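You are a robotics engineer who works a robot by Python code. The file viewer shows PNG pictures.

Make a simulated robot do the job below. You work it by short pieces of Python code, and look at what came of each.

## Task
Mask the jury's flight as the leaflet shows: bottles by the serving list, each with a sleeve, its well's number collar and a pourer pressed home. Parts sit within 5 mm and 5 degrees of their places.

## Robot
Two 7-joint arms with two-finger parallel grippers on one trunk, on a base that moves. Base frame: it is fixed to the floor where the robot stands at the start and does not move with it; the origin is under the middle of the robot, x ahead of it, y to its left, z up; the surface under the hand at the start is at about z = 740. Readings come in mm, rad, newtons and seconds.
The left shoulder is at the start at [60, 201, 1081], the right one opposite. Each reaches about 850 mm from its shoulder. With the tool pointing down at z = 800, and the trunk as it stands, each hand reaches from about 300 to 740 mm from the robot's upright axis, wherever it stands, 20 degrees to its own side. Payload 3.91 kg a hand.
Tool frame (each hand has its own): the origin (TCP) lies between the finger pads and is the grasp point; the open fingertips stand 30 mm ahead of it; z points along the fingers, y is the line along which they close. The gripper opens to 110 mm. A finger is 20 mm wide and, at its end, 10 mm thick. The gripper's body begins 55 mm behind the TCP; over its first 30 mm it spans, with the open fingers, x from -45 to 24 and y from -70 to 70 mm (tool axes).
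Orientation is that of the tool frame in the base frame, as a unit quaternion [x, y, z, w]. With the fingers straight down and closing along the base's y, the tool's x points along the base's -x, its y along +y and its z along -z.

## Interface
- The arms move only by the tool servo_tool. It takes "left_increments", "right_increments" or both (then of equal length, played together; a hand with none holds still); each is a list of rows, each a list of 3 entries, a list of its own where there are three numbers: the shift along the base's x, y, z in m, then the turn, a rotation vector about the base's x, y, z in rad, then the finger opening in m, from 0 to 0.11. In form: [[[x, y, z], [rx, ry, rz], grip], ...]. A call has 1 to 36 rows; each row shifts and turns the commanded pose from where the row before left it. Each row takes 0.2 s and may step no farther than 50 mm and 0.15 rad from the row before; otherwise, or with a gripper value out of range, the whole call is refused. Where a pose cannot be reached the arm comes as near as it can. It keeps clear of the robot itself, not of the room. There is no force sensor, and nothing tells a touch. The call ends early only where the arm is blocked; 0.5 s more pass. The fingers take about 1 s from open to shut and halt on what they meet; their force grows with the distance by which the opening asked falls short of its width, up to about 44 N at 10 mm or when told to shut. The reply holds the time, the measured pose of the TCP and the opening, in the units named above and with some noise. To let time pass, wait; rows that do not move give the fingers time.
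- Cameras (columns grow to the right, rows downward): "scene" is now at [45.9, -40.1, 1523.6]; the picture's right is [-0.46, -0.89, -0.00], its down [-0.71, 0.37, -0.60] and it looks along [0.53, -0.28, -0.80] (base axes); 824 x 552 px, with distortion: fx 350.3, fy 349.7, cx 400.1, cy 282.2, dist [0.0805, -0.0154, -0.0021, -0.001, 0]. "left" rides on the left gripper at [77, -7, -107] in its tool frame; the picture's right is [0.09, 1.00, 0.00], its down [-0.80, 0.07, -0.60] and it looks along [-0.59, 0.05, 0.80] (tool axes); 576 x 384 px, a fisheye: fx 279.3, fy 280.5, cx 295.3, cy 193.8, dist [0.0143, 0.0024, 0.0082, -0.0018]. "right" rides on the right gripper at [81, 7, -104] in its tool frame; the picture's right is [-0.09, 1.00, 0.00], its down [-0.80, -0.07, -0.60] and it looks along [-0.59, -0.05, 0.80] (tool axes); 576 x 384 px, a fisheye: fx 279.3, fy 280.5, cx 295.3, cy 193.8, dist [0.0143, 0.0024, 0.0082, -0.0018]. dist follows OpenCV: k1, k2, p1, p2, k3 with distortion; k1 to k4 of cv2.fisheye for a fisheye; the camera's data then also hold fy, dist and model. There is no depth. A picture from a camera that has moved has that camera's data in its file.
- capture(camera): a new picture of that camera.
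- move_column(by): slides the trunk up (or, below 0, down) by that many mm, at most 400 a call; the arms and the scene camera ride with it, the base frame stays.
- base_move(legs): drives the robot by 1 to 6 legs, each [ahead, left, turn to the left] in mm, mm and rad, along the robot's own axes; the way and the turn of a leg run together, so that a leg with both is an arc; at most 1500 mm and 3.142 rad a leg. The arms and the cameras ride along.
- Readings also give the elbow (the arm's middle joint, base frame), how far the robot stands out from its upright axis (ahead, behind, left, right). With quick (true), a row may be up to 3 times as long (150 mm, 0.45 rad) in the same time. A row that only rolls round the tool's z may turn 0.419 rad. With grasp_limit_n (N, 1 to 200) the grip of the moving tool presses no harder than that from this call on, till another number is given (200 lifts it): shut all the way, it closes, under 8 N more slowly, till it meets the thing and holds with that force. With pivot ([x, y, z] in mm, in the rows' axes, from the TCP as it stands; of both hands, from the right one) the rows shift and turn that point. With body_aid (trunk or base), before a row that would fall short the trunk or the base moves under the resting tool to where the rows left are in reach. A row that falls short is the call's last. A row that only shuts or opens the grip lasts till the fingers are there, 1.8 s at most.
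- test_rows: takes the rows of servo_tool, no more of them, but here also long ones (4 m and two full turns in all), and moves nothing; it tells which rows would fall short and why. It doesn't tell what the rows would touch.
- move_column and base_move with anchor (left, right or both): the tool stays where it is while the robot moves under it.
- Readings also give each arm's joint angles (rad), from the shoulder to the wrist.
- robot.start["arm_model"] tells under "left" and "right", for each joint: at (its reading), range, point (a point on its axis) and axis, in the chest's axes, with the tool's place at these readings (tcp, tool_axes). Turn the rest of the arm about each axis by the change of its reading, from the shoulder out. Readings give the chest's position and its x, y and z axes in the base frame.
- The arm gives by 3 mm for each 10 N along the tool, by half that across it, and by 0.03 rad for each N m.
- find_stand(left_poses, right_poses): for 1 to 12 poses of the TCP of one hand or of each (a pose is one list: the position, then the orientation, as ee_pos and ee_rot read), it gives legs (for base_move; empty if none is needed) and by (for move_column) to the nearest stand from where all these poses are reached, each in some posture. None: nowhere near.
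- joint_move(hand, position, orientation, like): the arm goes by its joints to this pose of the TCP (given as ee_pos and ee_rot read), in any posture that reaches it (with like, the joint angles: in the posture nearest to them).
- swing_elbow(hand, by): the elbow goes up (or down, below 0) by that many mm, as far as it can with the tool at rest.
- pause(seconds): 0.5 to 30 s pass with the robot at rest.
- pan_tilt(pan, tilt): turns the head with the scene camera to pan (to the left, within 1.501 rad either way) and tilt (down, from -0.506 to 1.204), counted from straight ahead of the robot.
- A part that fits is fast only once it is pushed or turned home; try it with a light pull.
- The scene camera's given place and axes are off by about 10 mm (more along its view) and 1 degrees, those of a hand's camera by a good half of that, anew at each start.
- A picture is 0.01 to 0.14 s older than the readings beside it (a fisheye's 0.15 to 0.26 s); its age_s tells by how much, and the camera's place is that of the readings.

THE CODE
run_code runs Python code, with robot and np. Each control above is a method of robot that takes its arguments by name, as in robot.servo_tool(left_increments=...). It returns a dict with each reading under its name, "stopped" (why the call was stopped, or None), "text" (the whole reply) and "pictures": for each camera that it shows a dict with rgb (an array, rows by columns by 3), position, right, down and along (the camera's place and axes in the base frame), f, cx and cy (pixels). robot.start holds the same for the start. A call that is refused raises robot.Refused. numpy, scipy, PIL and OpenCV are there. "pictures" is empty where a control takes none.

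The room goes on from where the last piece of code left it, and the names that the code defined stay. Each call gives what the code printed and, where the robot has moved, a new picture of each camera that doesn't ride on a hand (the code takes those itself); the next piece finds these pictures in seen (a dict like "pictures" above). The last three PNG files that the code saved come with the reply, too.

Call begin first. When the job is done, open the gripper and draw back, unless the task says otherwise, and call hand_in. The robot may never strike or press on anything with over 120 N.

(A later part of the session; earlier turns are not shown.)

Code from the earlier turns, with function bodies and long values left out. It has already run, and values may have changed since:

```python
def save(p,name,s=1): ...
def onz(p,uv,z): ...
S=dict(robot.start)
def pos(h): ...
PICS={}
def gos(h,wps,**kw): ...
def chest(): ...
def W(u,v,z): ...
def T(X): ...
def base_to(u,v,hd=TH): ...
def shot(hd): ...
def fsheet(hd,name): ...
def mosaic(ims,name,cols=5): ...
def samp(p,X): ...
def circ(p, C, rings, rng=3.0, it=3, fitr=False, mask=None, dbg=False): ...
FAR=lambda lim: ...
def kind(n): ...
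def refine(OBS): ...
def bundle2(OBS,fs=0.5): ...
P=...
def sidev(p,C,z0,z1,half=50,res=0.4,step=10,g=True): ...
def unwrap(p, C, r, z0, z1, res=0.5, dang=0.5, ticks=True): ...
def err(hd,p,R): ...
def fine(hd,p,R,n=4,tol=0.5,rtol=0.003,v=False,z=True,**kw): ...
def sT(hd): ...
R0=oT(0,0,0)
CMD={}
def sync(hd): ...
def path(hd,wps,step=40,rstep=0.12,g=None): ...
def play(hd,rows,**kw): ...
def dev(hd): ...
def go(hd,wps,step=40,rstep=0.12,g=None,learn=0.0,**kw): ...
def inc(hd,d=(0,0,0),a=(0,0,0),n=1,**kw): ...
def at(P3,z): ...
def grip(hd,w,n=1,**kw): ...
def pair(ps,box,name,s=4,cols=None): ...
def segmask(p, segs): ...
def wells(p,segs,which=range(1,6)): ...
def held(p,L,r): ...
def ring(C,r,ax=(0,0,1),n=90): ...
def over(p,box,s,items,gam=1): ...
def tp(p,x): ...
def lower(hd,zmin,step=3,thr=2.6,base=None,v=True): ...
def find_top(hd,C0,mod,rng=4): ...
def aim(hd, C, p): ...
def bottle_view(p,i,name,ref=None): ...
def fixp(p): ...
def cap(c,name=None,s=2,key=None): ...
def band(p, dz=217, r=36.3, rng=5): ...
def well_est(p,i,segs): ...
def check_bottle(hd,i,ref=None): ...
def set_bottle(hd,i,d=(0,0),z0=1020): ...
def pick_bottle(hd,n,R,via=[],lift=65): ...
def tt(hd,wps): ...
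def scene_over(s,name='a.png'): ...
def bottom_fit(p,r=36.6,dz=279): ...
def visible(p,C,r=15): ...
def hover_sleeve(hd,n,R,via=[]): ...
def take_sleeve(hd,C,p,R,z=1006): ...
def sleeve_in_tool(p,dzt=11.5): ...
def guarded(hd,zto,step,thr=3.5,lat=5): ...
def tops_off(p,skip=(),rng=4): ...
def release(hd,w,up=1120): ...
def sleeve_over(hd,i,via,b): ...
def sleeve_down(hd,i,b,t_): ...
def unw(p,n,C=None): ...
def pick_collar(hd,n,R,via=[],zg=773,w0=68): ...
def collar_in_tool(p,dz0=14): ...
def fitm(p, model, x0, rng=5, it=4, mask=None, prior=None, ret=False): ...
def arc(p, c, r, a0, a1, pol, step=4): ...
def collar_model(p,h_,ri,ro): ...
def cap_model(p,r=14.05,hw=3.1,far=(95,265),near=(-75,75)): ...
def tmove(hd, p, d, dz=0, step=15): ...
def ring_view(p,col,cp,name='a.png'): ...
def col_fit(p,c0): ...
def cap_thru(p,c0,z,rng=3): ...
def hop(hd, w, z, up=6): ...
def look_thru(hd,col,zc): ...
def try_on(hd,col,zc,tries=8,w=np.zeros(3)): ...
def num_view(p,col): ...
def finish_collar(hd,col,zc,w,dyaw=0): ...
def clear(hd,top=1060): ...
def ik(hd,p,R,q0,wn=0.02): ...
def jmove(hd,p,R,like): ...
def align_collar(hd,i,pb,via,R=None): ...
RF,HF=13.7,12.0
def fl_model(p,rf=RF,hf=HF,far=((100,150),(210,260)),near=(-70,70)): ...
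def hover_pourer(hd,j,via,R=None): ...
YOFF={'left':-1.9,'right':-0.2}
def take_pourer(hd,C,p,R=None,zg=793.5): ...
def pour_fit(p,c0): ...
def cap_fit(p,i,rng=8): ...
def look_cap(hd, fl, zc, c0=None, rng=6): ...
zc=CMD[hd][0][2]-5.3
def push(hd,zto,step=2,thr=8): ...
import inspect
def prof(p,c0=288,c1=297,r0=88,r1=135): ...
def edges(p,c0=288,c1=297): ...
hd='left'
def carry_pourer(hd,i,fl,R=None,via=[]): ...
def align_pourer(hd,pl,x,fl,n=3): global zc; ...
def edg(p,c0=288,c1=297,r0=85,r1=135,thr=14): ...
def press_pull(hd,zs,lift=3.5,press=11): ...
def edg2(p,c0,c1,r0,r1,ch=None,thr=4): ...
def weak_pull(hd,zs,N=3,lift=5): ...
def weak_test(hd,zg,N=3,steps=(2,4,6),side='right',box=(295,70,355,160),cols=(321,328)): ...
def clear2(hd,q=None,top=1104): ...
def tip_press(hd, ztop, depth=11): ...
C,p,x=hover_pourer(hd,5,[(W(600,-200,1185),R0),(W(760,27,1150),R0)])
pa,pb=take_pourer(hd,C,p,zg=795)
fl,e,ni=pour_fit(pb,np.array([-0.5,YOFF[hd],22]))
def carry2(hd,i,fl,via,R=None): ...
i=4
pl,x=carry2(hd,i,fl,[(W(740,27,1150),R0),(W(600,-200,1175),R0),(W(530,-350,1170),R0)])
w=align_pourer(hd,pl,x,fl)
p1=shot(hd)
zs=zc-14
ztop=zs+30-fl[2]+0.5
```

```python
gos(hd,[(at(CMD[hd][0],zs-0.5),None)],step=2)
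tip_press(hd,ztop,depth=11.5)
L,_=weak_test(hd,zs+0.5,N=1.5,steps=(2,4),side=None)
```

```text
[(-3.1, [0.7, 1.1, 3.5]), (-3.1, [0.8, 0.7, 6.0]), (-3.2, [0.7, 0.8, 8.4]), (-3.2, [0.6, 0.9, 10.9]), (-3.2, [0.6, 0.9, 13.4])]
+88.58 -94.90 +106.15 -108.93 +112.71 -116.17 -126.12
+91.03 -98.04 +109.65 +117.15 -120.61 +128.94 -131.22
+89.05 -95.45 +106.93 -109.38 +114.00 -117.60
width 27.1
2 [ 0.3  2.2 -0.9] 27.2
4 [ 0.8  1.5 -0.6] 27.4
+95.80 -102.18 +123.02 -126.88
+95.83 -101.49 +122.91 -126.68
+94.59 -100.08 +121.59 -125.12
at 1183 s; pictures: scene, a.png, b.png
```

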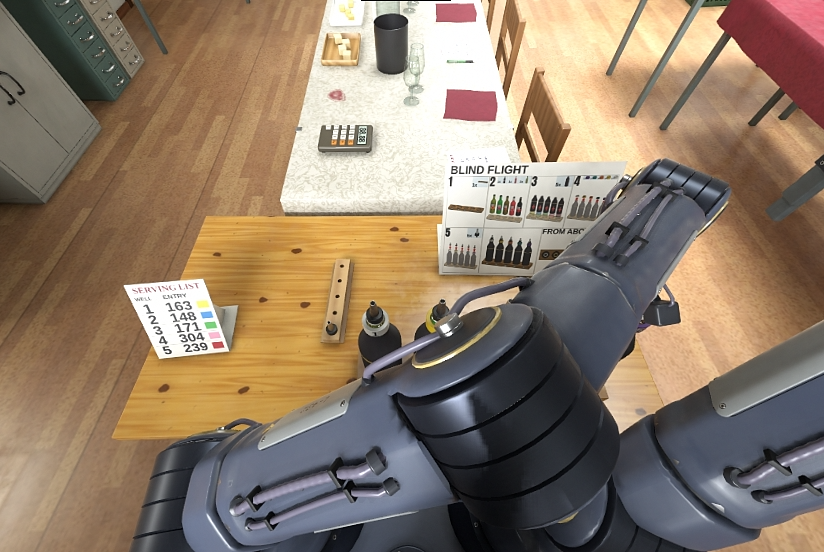

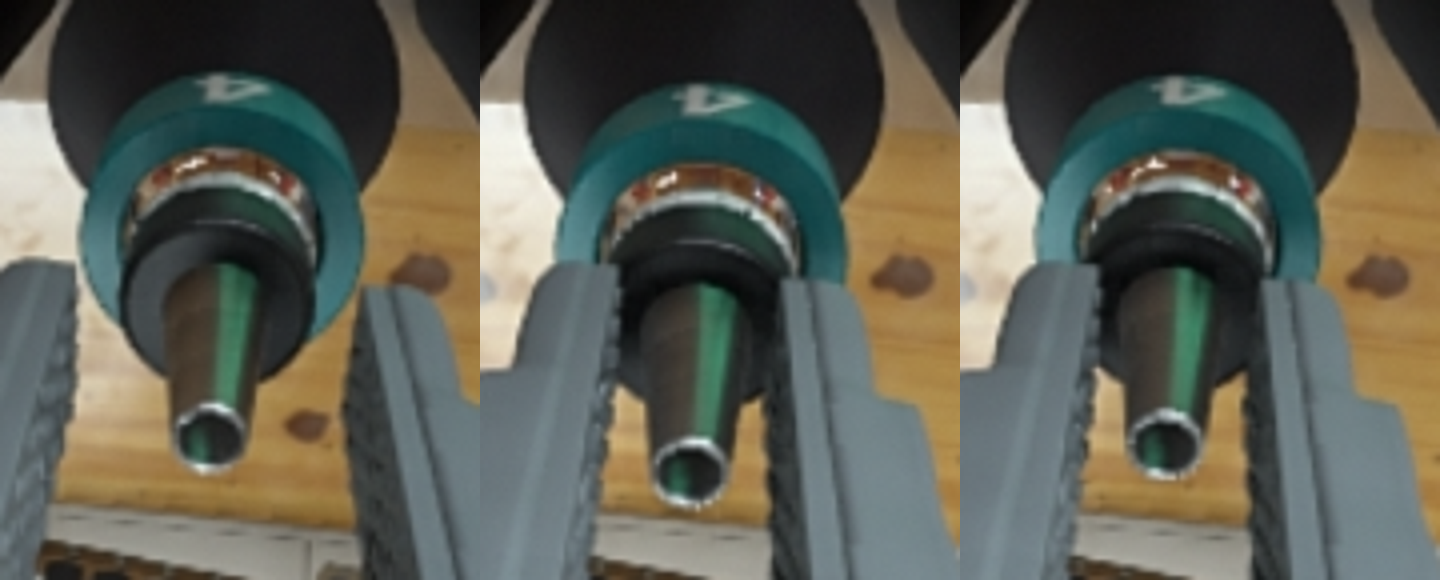

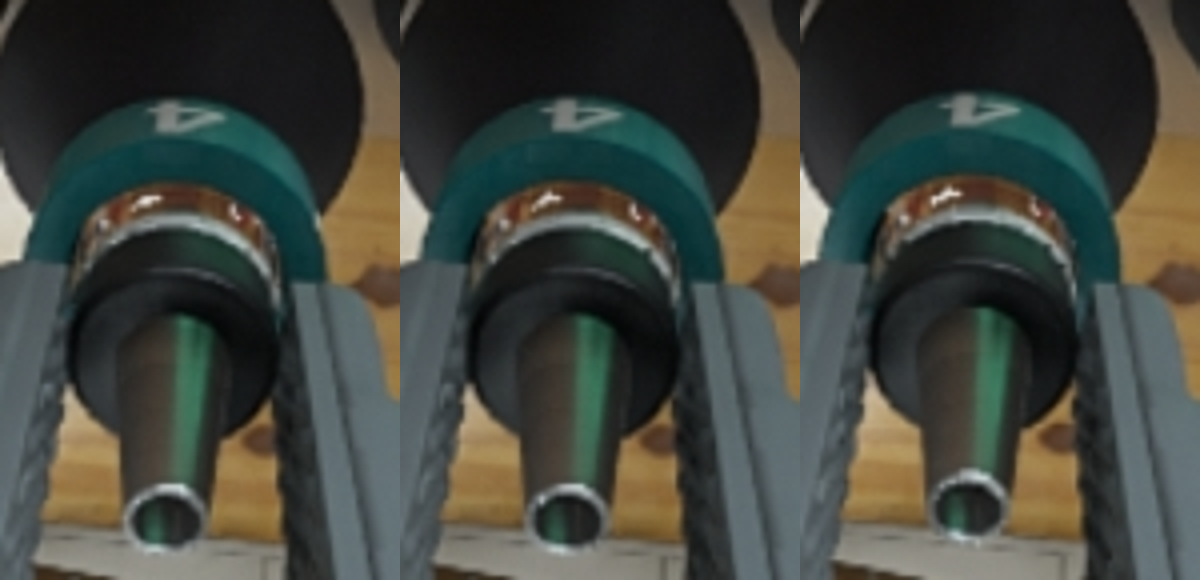

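```python
tip_press(hd,ztop,depth=10); ZT=ztop
print('ztop',ztop,T(CMD[hd][0]))
grip(hd,44); gos(hd,[(at(CMD[hd][0],1160),R0)],step=15)
def over_pourer(hd,uv,z=1125):
    t=W(uv[0],uv[1],0)
    gos(hd,[(at(t,1165),R0)],g=0.044,learn=0.3); gos(hd,[(at(t,z),R0)],step=12,learn=0.3)
    p=shot(hd); c0=np.array([0,YOFF[hd],z-1057.3-HF])
    x,e,ni=pour_fit(p,c0); print('flange',x,e,ni,clear(hd)); return p,x
p,x=over_pourer(hd,(469.2,-311.0))
pair([p],(225,30,365,200),'b.png',5)
```

```text
[(-4.0, [1.5, 2.3, 2.6]), (-4.0, [1.5, 2.2, 5.1]), (-4.1, [1.5, 2.3, 7.5]), (-4.1, [1.4, 2.2, 10.0]), (-4.1, [1.2, 2.2, 11.0])]
+89.98 -96.42 +107.82 -110.41 +114.94 -118.27
+90.86 +94.86 -97.51 +108.74 +116.18 -119.97 -130.71
+90.72 -97.25 +108.57 -110.81 +115.76 -118.92
ztop 1099.8 [ 469.8 -419.1 1103.8]
flange [-0.  -2.6 55.9] 0.1 44 136
at 1196 s; pictures: scene, a.png, b.png
```

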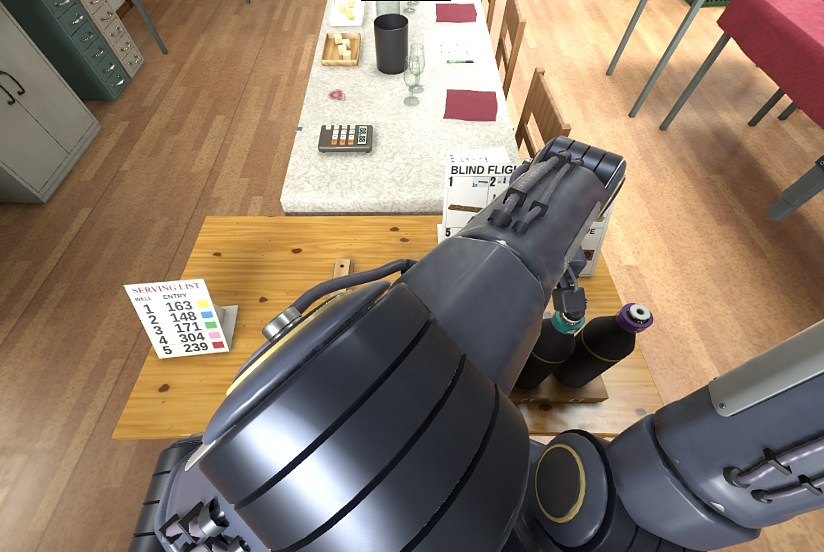

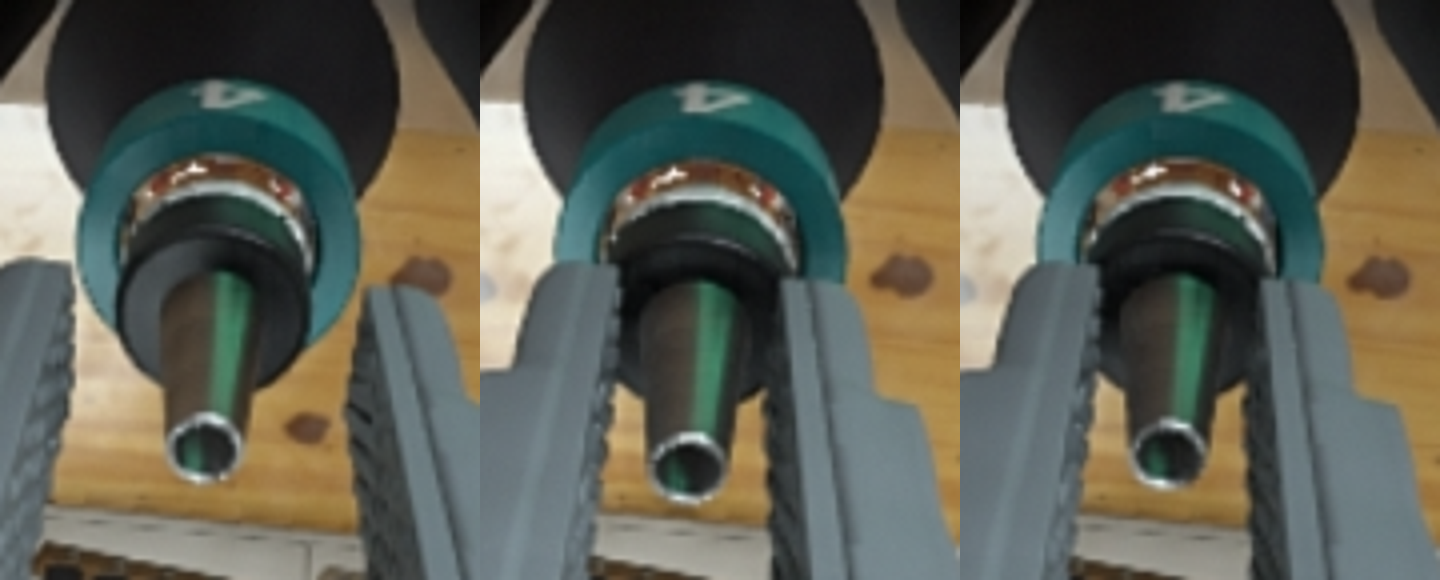

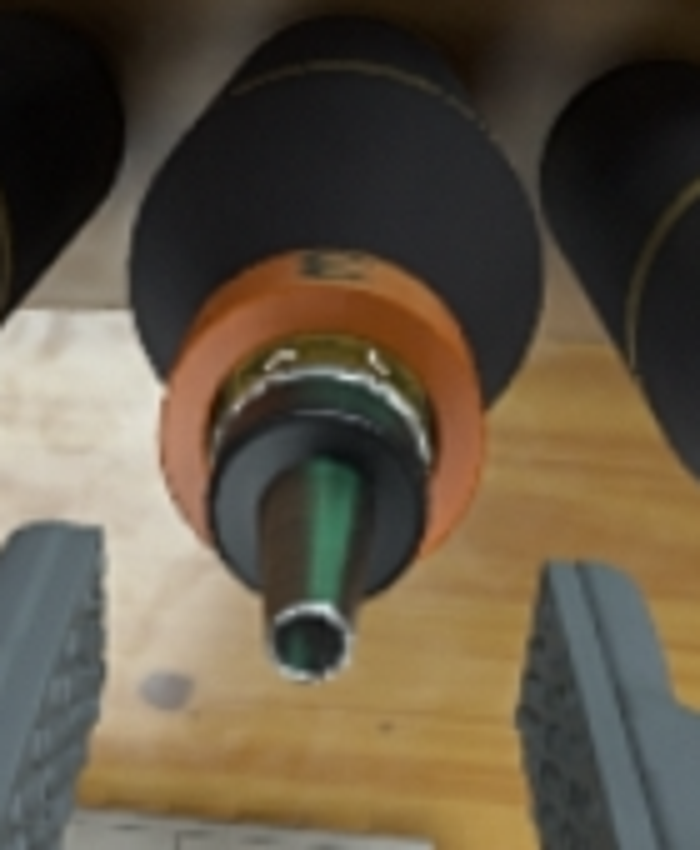

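```python
def last_press(hd,p,x,ztop=1100.0):
    tmove(hd,p,0.7*(x[:2]-np.array([0,YOFF[hd]])))
    r=tip_press(hd,ztop,depth=10); grip(hd,44); gos(hd,[(at(CMD[hd][0],1165),R0)],step=15); return r
r3=last_press(hd,p,x)
p,x=over_pourer(hd,(469.8,-206.5)); assert np.hypot(x[0],x[1]+2)<3
r2=last_press(hd,p,x)
p,x=over_pourer(hd,(466.8,-100.6))
pair([r3[1],r3[2],r2[1],r2[2]],(245,70,345,215),'a.png',4)
pair([p],(225,30,365,200),'b.png',5)
```

```text
[(-3.5, [1.0, 1.2, 2.9]), (-3.6, [1.1, 0.8, 5.3]), (-3.6, [1.1, 0.7, 7.8]), (-3.4, [2.0, 1.4, 10.5]), (-3.4, [2.0, 1.3, 11.5])]
+112.07 -115.16 -125.22
-96.01 +113.88 -117.45 -128.25
-95.36 +112.81 -116.09 -126.41
flange [-0.5 -2.9 57.8] 0.11 44 138
[(-3.7, [1.3, 0.8, 2.7]), (-3.8, [1.1, 0.8, 5.1]), (-3.8, [1.2, 0.6, 7.6]), (-4.3, [0.8, -0.4, 9.6]), (-4.3, [0.8, -0.4, 10.6])]
-88.08 +90.06 -91.96 +93.87 -95.90 +109.04 +112.88 -116.02 +123.56 -125.94
+92.11 -93.94 -97.45 +111.61 +115.50 -118.91 +127.03 -129.69
+87.33 -89.24 +91.26 -93.45 -97.11 +110.95 +114.44 -117.84 -128.08
flange [-1.3 -2.7 56.2] 0.1 44 136
at 1226 s; pictures: scene, a.png, b.png
```

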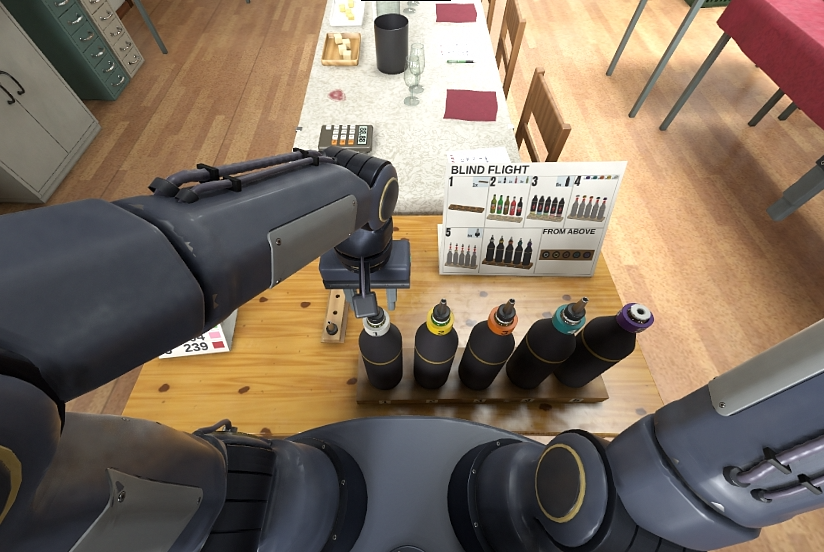

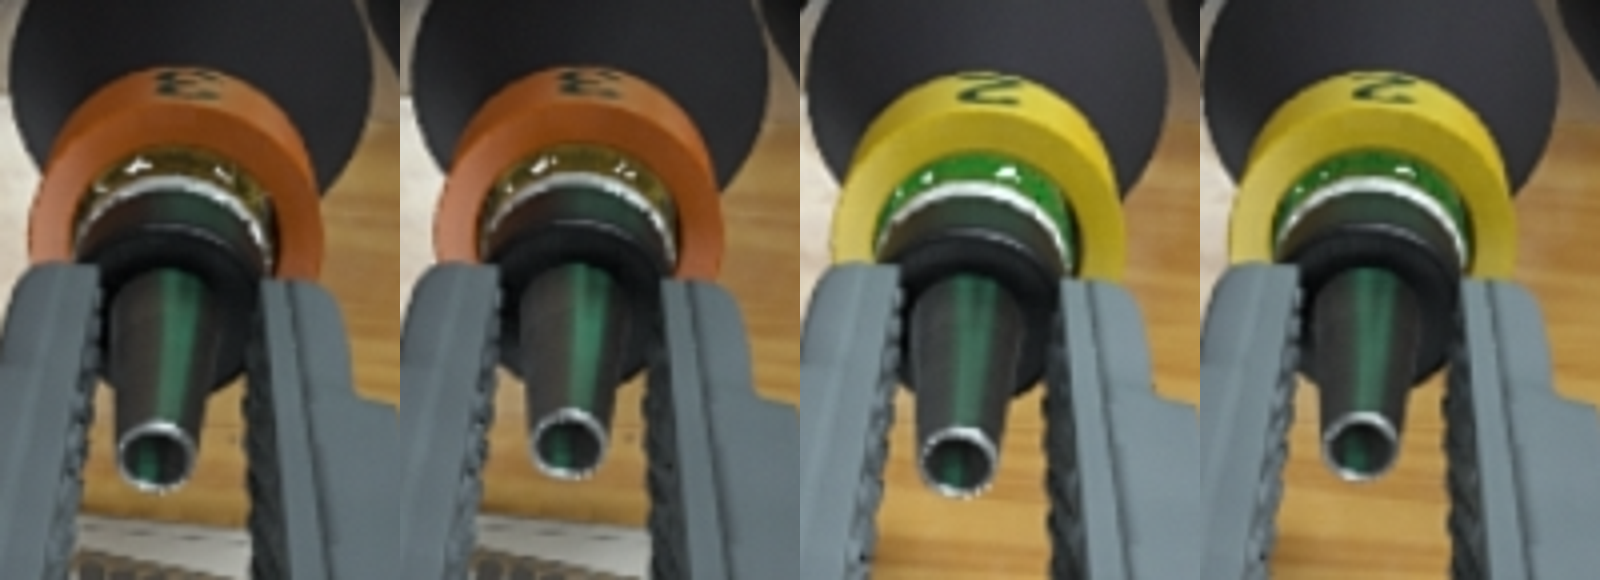

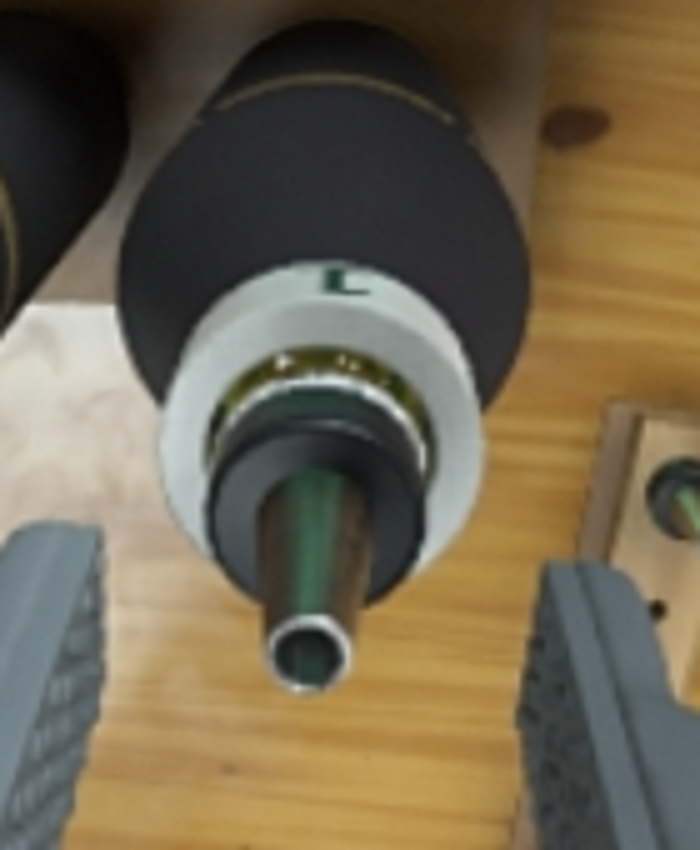

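```python
tmove(hd,p,0.7*(x[:2]-np.array([0,YOFF[hd]])))
tip_press(hd,1100.0,depth=10)
L,_=weak_test(hd,1091.5,N=1.5,steps=(2,4),side=None)
```

```text
[(-5.1, [-0.1, 0.1, 1.3]), (-5.1, [0.2, 0.2, 3.8]), (-5.2, [0.0, 0.1, 6.2]), (-5.2, [0.2, 0.1, 8.7]), (-5.2, [0.3, 0.1, 9.7])]
+88.74 +96.55 -99.06 -108.38 +111.23 +114.33 -117.59 -127.85
+89.26 +97.73 -100.30 -109.99 +116.57 -120.00 +128.73 -130.91
+89.20 +97.14 -109.10 +115.09 -118.60 -128.83
width 27.1
2 [-1.2  0.2 -2.1] 27.2
4 [ 0.8  0.6 -1.8] 27.6
+93.99 +103.23 -105.73 -115.92 +123.14 -126.71
+94.99 +104.28 -106.77 -116.87 +123.23 -126.80
+93.88 +102.81 -105.34 -115.25 +118.12 +122.12 -125.68
at 1243 s; pictures: scene, a.png, b.png
```

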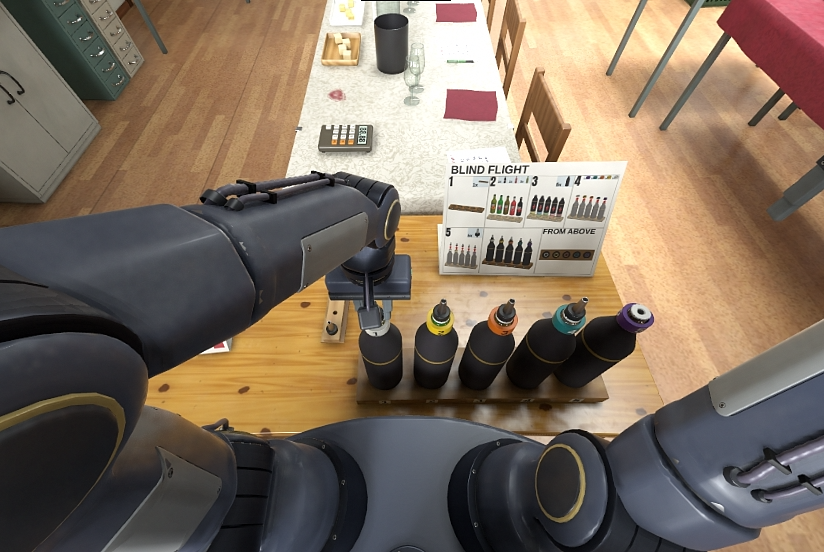

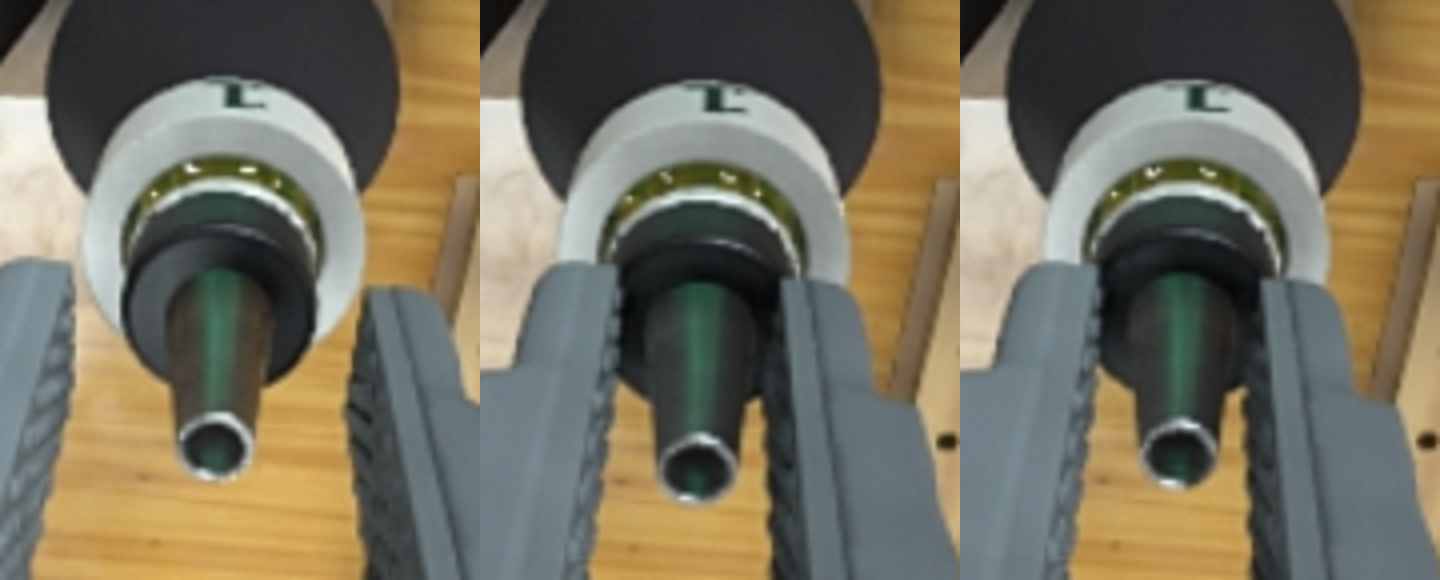

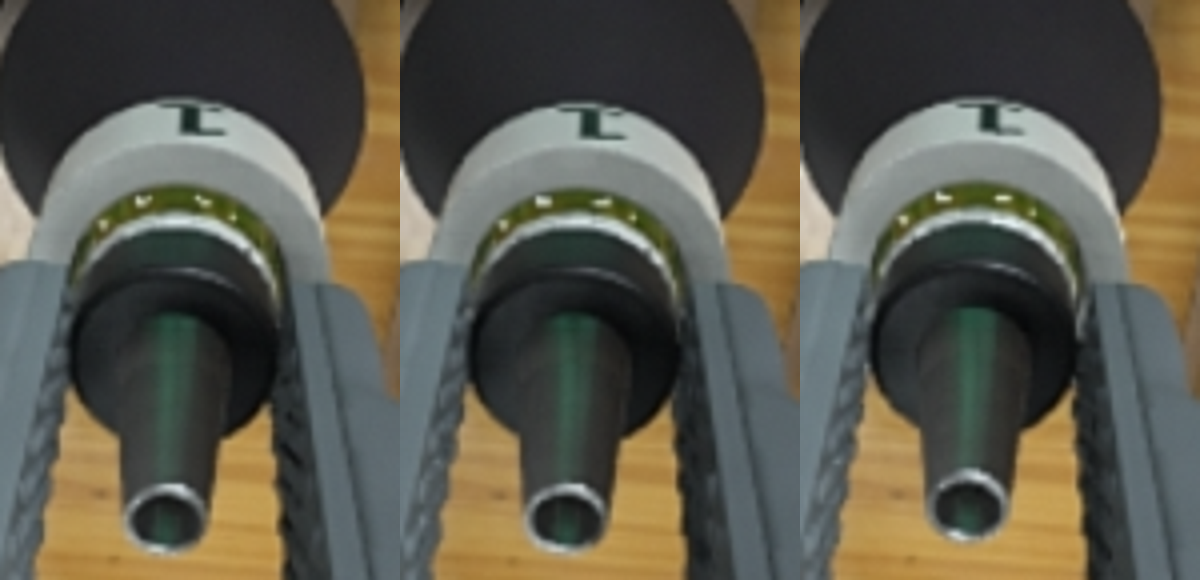

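```python
tip_press(hd,1100.0,depth=10); grip(hd,44); gos(hd,[(at(CMD[hd][0],1170),R0)],step=15)
C,p,x=hover_pourer(hd,1,[(W(581,40,1170),R0)])
print(T(C),S['left_joint angles'],clear2(hd))
pair([p],(215,20,375,240),'b.png',4)
```

```text
[(-3.5, [-0.3, 0.8, 2.9]), (-3.6, [-0.3, 0.6, 5.3]), (-3.6, [-0.3, 0.7, 7.8]), (-3.6, [-0.5, 0.7, 10.3]), (-3.7, [-0.4, 0.6, 11.2])]
+88.18 +95.79 -98.19 -107.57 +110.06 +113.71 -117.02 +124.93 -127.14
+90.10 +98.47 -110.54 +117.34 -120.39 +128.98 -131.28
+89.40 +97.76 -109.77 +112.25 +115.99 -119.24 -129.89
flange [-2.3 -2.9 75.7] expected [-1.4 -1.1 78.1] 0.06 62 clear 168
[582.4  33.1 774.4] [-0.428, 1.019, -0.595, 1.915, 0.44, 0.354, -0.335] (155, array([ 476.,    0., 1348.]))
at 1258 s; pictures: scene, a.png, b.png
```

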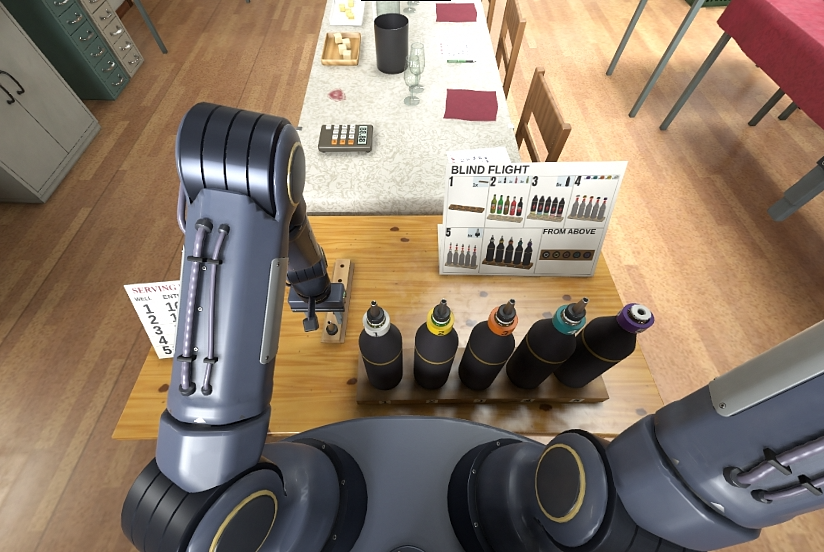

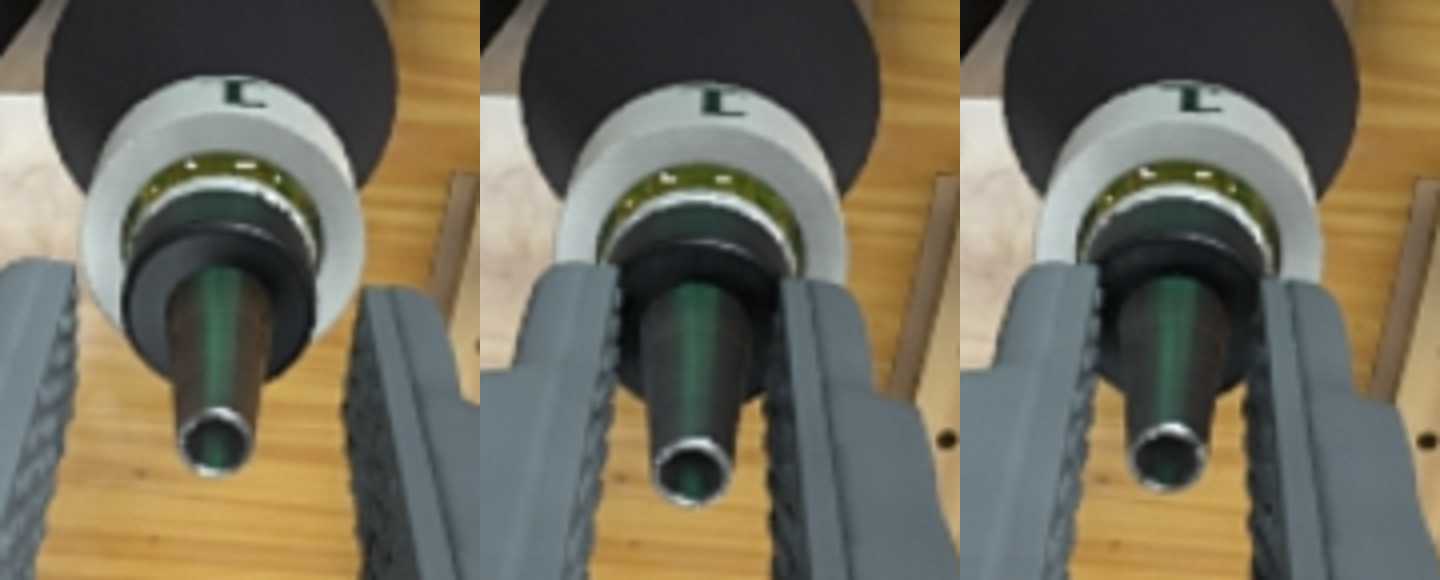

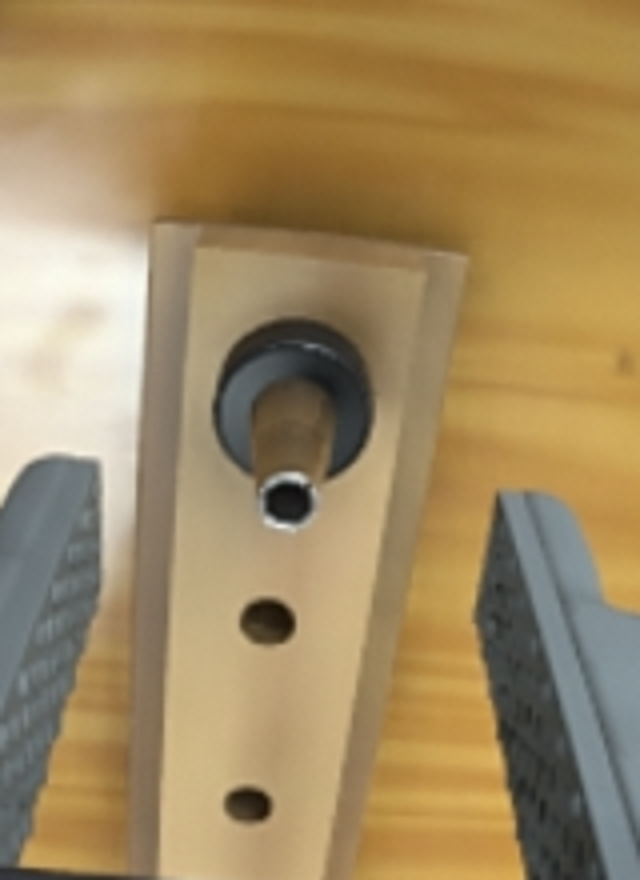

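```python
pa,pb=take_pourer(hd,C,p,zg=795)
fl,e,ni=pour_fit(pb,np.array([-0.5,YOFF[hd],22])); print(fl,e,ni)
gos(hd,[(at(CMD[hd][0],1190),R0),(W(590,-150,1190),R0)])
print(clear2(hd),T(pos('right')),{k:S[k] for k in S if 'stand' in k or 'robot' in k})
```

```text
second look [ 1.  -3.  37.7] 0.09 62 z top 773.0175576045694
(array([-0.9, -0.6,  0.7]), array([ 2.2, -1.8, -0.4])) 160
width 26.2
(array([ 0.8, -0.2, -0.6]), array([4. , 0.4, 1.6]))
(array([ 1. , -1.7, -0.5]), array([ 4. ,  0.4, -0.4]))
[-0.8 -2.  21.3] 0.1 44
(287, array([ 294.,  -66., 1447.])) [ 539.5 -690.5 1230.8] {'robot x, y, heading': [121.0, -175.4, -0.193], 'stands out': [484.0, 287.0, 291.0, 612.0]}
at 1269 s; pictures: scene, a.png
```

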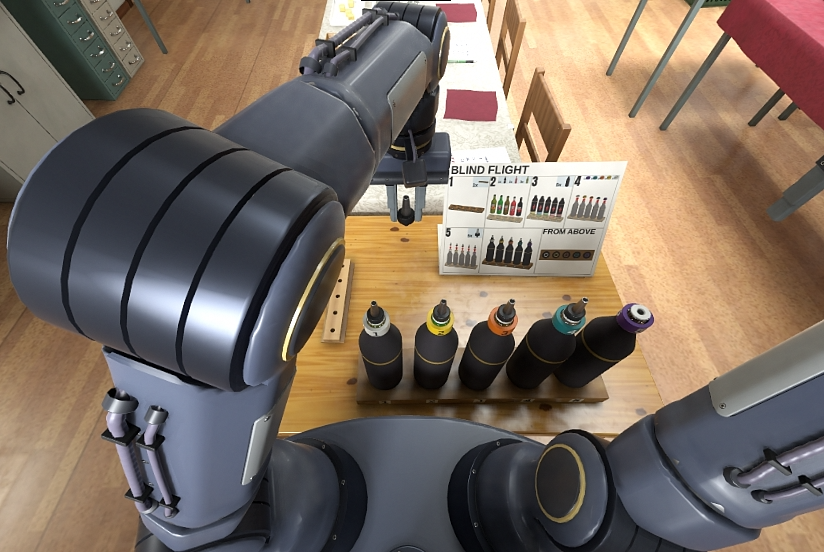

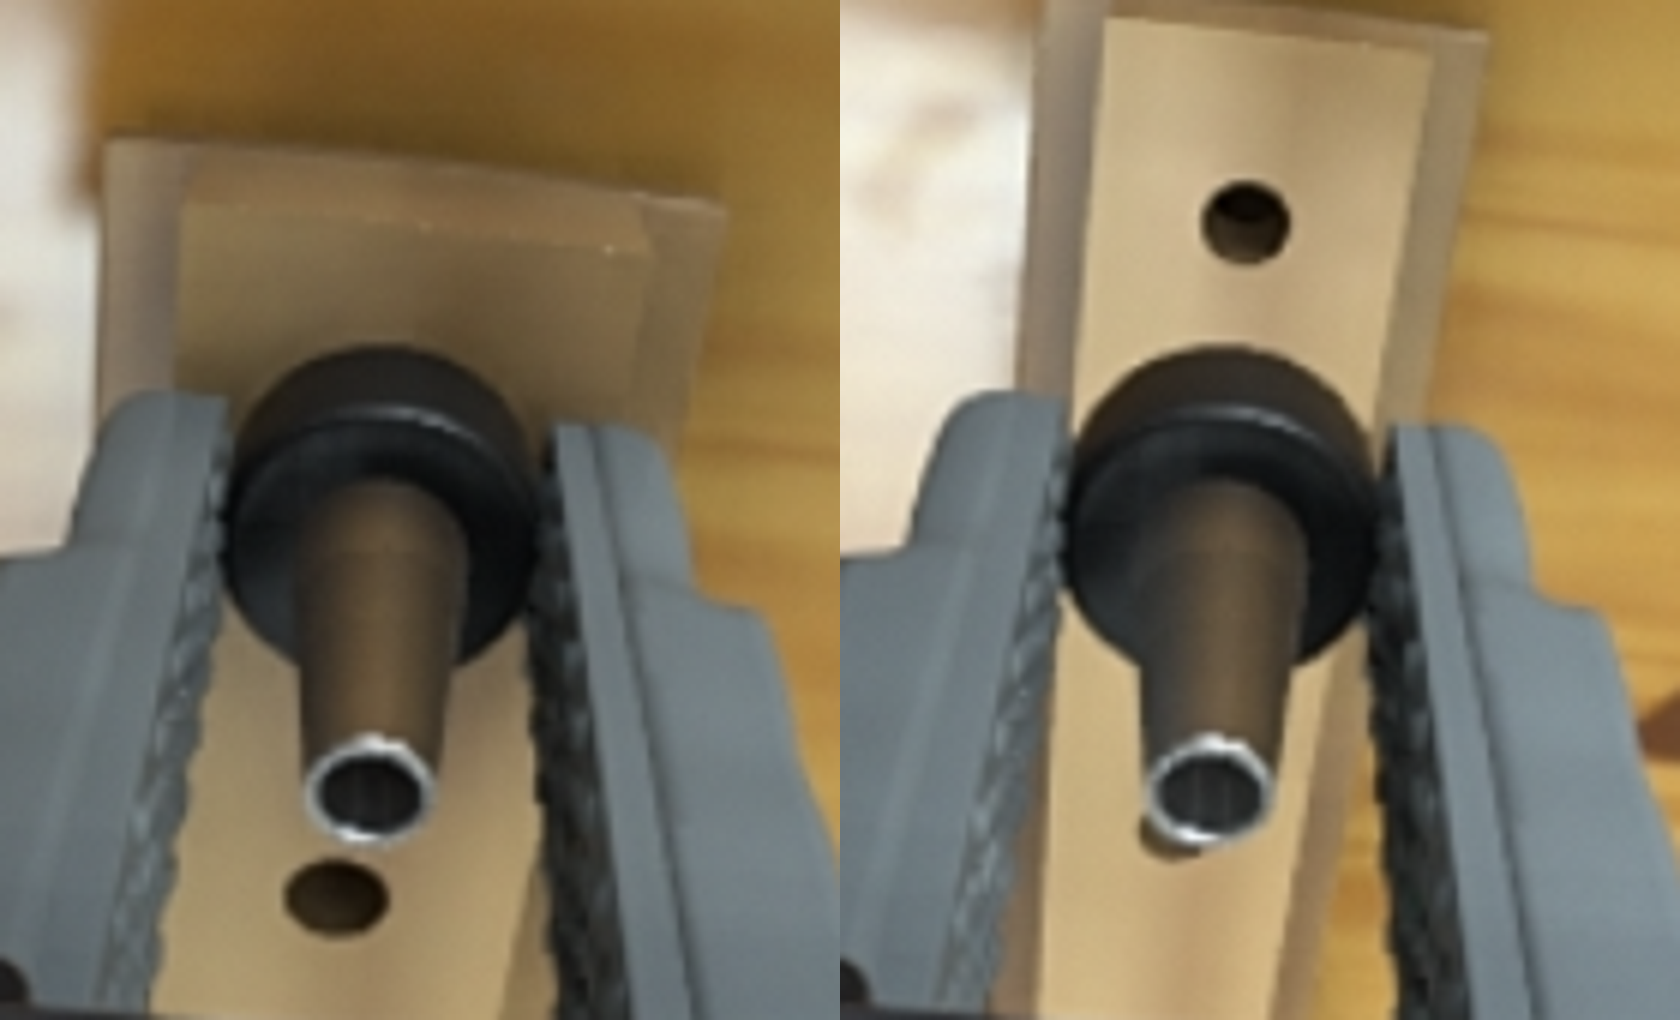

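```python
save(PICS['s1'],'a.png',2)
print(T(PICS['s1']['position']))
r=cap('right'); save(r,'b.png',2)
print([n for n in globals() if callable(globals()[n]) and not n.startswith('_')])
```

```text
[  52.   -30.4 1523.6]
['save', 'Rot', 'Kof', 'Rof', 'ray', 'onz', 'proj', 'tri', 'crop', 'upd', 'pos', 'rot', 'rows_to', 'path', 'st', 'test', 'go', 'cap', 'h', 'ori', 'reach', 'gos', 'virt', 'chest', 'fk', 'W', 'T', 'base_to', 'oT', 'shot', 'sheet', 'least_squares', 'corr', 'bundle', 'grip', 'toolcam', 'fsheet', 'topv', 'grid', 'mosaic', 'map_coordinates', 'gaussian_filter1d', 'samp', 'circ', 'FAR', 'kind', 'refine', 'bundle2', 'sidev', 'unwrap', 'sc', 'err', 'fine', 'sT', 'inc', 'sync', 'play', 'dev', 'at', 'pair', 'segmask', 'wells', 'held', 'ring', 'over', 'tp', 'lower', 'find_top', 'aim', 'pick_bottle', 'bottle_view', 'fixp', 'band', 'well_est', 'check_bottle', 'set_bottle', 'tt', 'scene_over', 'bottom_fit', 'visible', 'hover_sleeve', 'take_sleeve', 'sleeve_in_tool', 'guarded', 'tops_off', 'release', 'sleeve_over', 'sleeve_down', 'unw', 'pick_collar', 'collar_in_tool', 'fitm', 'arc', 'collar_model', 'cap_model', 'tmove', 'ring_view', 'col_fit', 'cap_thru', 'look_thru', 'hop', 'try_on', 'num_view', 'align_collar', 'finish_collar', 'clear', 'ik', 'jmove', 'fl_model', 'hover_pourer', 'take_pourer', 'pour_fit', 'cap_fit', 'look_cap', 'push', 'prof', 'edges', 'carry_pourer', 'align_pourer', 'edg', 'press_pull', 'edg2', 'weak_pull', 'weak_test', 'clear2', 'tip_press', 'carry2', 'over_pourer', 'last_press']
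at 1269 s; pictures: a.png, b.png
```

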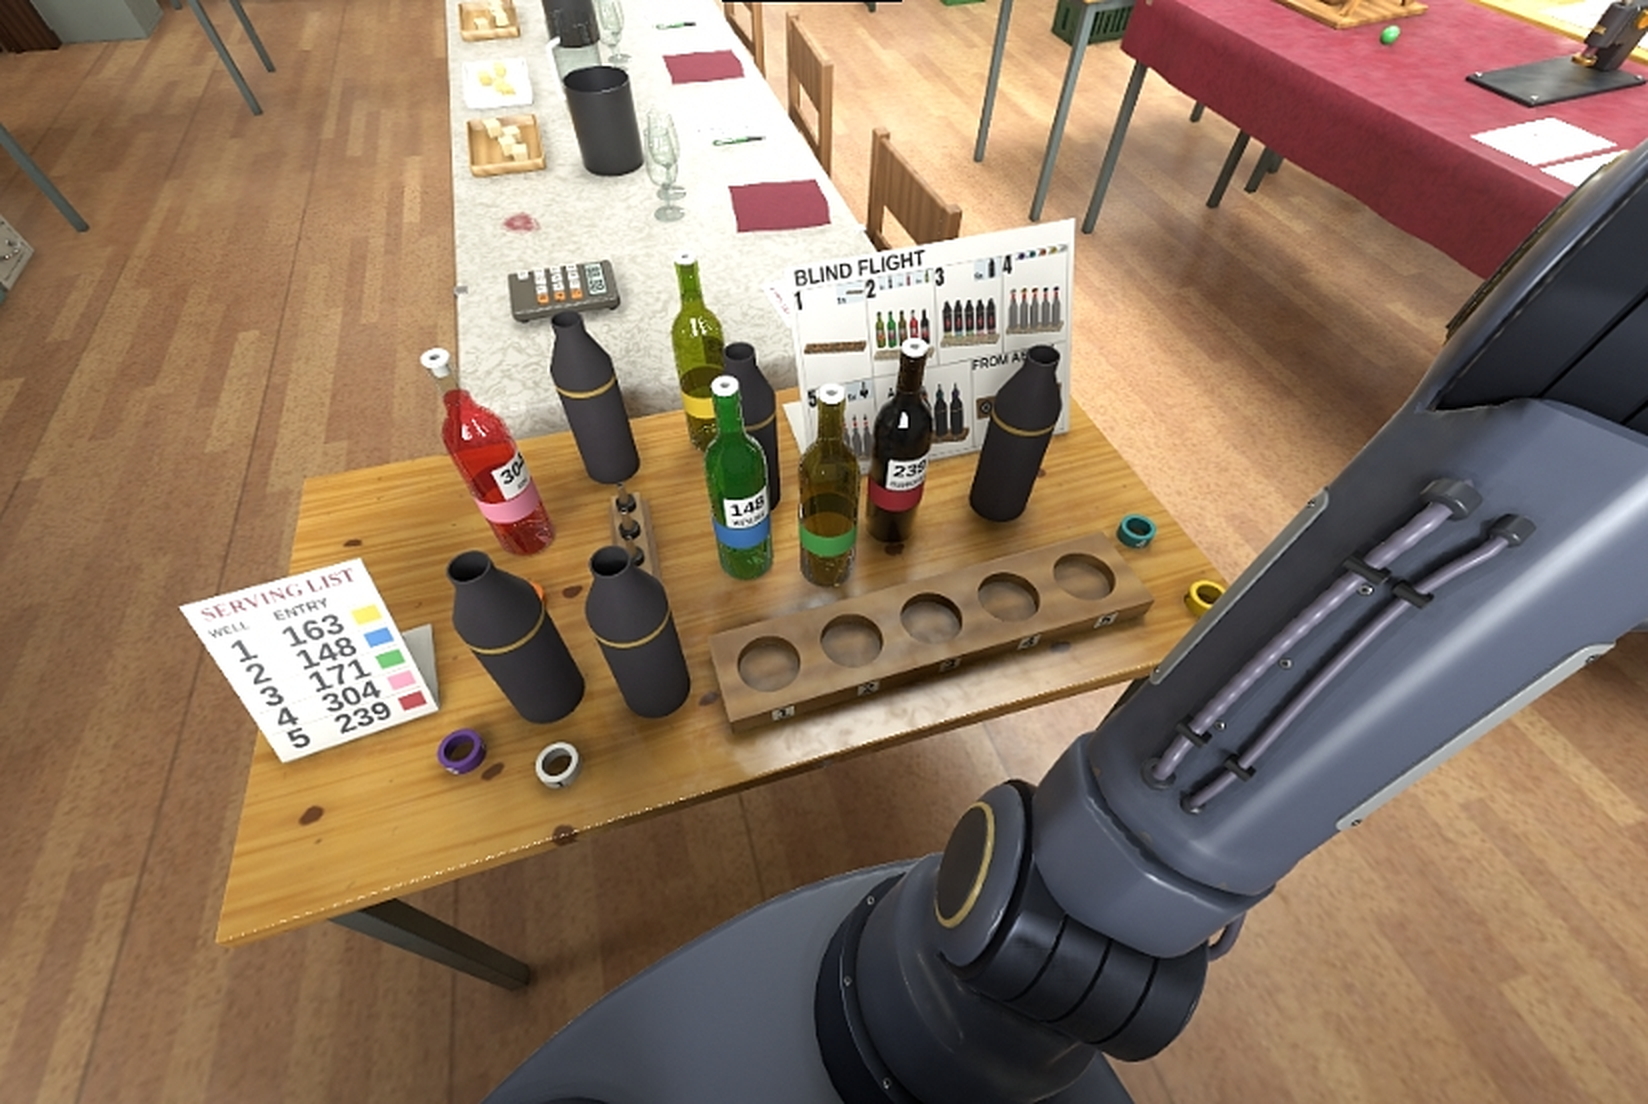

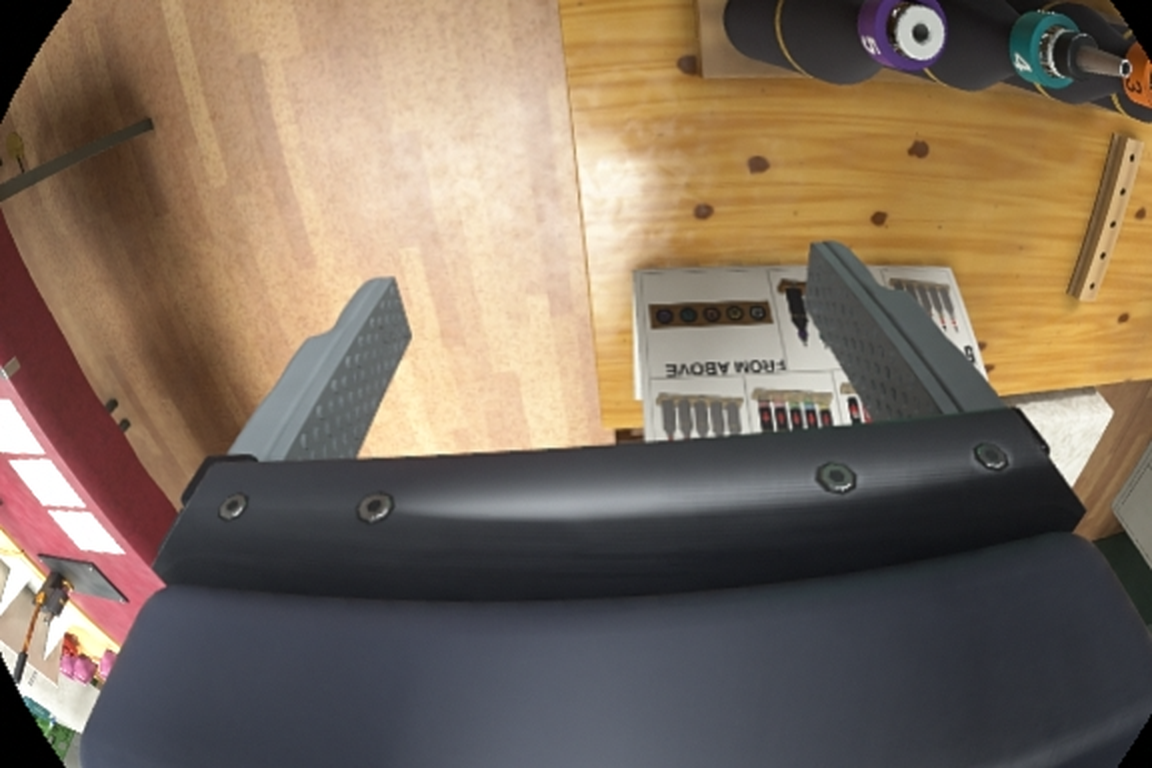

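```python
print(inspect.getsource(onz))
s1=PICS['s1']
print('left leg foot',T(onz(s1,518/2,985/2,0)),T(onz(s1,528/2,975/2,0)))
print('front left corner',T(onz(s1,217/2,938/2,739)),'edge',T(onz(s1,1150/2,668/2,739)))
print('right edge',T(onz(r,560/2,5/2,739)),T(onz(r,600/2,400/2,739)))
```

```text
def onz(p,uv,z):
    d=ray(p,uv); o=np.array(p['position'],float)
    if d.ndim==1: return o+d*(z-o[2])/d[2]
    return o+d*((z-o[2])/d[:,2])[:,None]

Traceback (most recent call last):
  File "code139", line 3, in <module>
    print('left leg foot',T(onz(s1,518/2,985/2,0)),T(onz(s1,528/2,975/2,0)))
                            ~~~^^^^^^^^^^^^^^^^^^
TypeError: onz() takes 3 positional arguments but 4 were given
at 1269 s; pictures: none, as the robot has not moved
```

```python
f=lambda p,a,b,z: T(onz(p,np.array([a/2,b/2]),z))
print('left leg foot',f(s1,518,985,0),f(s1,528,975,0))
print('front left corner',f(s1,217,938,739),'edge',f(s1,1150,668,739))
print('right edge',f(r,560,5,739),f(r,600,400,739))
```

```text
left leg foot [375.1 411.9   0. ] [385.6 394.1   0. ]
front left corner [347.4 465.1 739. ] edge [ 340.6 -569.7  739. ]
right edge [ 431.9 -711.8  739. ] [ 920.1 -711.7  739. ]
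at 1269 s; pictures: none, as the robot has not moved
```

```python
x0,y0,t0=S['robot x, y, heading']; u0,v0,_=T([x0,y0,0]); print(u0,v0)
rr=base_to(u0,v0-100); print(rr['stopped']); sync('left'); sync('right')
print(T(pos('left')),T(pos('right')))
i=5; pl,x=carry2(hd,i,fl,[(W(570,-350,1185),R0),(W(533,-450,1170),R0)])
pair([pl],(215,0,375,240),'b.png',4)
```

```text
152.24478698621328 -149.08951953615835
base [ 152.2 -247.1    0. ] -11.115381225537972 [104.5, -272.1, 1140.4]
None
[ 590.2 -247.3 1189.6] [ 538.8 -788.2 1230.2]
cap [44.7 -1.3 67.4] expected [44.7 -0.6 69.6] 0.1 76 clear 144 (232, array([ 298., -302., 1345.])) [-1.3, 1.258, -0.771, 0.808, 0.511, 1.531, 0.792] cap at [ 473.8 -524.2 1059.5]
at 1275 s; pictures: scene, b.png
```

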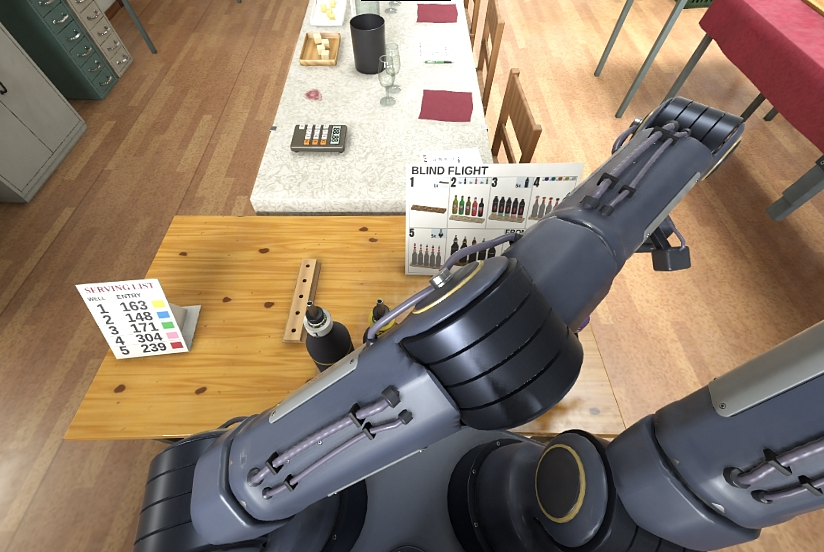

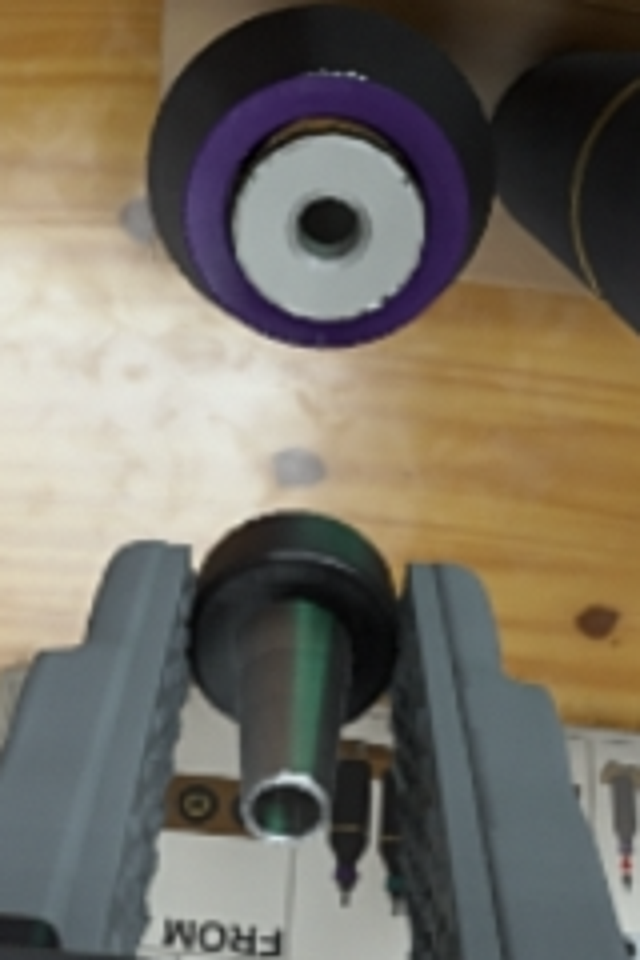

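```python
w=align_pourer(hd,pl,x,fl); print(zc,w)
hop(hd,w,zc+2,up=3); push(hd,zc-14,2,4.5)
p1=shot(hd); pair([p1],(225,70,365,240),'b.png',5); print(edg(p1),S[hd+'_width'])
```

```text
[-0.6  0.6] 0.28 32 [ 473.8 -522.3]
[-0.1  0.7] 0.35 31 [ 473.9 -521.6]
[0.7 0.5] 0.33 26 [ 473.2 -521.5]
1104.5539885358062 [-0.2  0.2  0. ]
[(0.9, [-0.1, -2.1, 0.9]), (-0.9, [0.5, -2.1, 1.1]), (-1.2, [0.5, -2.8, 2.8]), (-4.5, [-0.4, -0.6, 1.5]), (-8.5, [-1.1, -1.5, -0.5]), (-8.3, [0.2, -0.1, 1.7]), (-10.1, [0.2, -2.1, 1.9]), (-12.8, [0.2, 0.2, 1.2])]
+94.10 +98.10 -103.03 +123.89 -127.95 26.2
at 1289 s; pictures: scene, a.png, b.png
```

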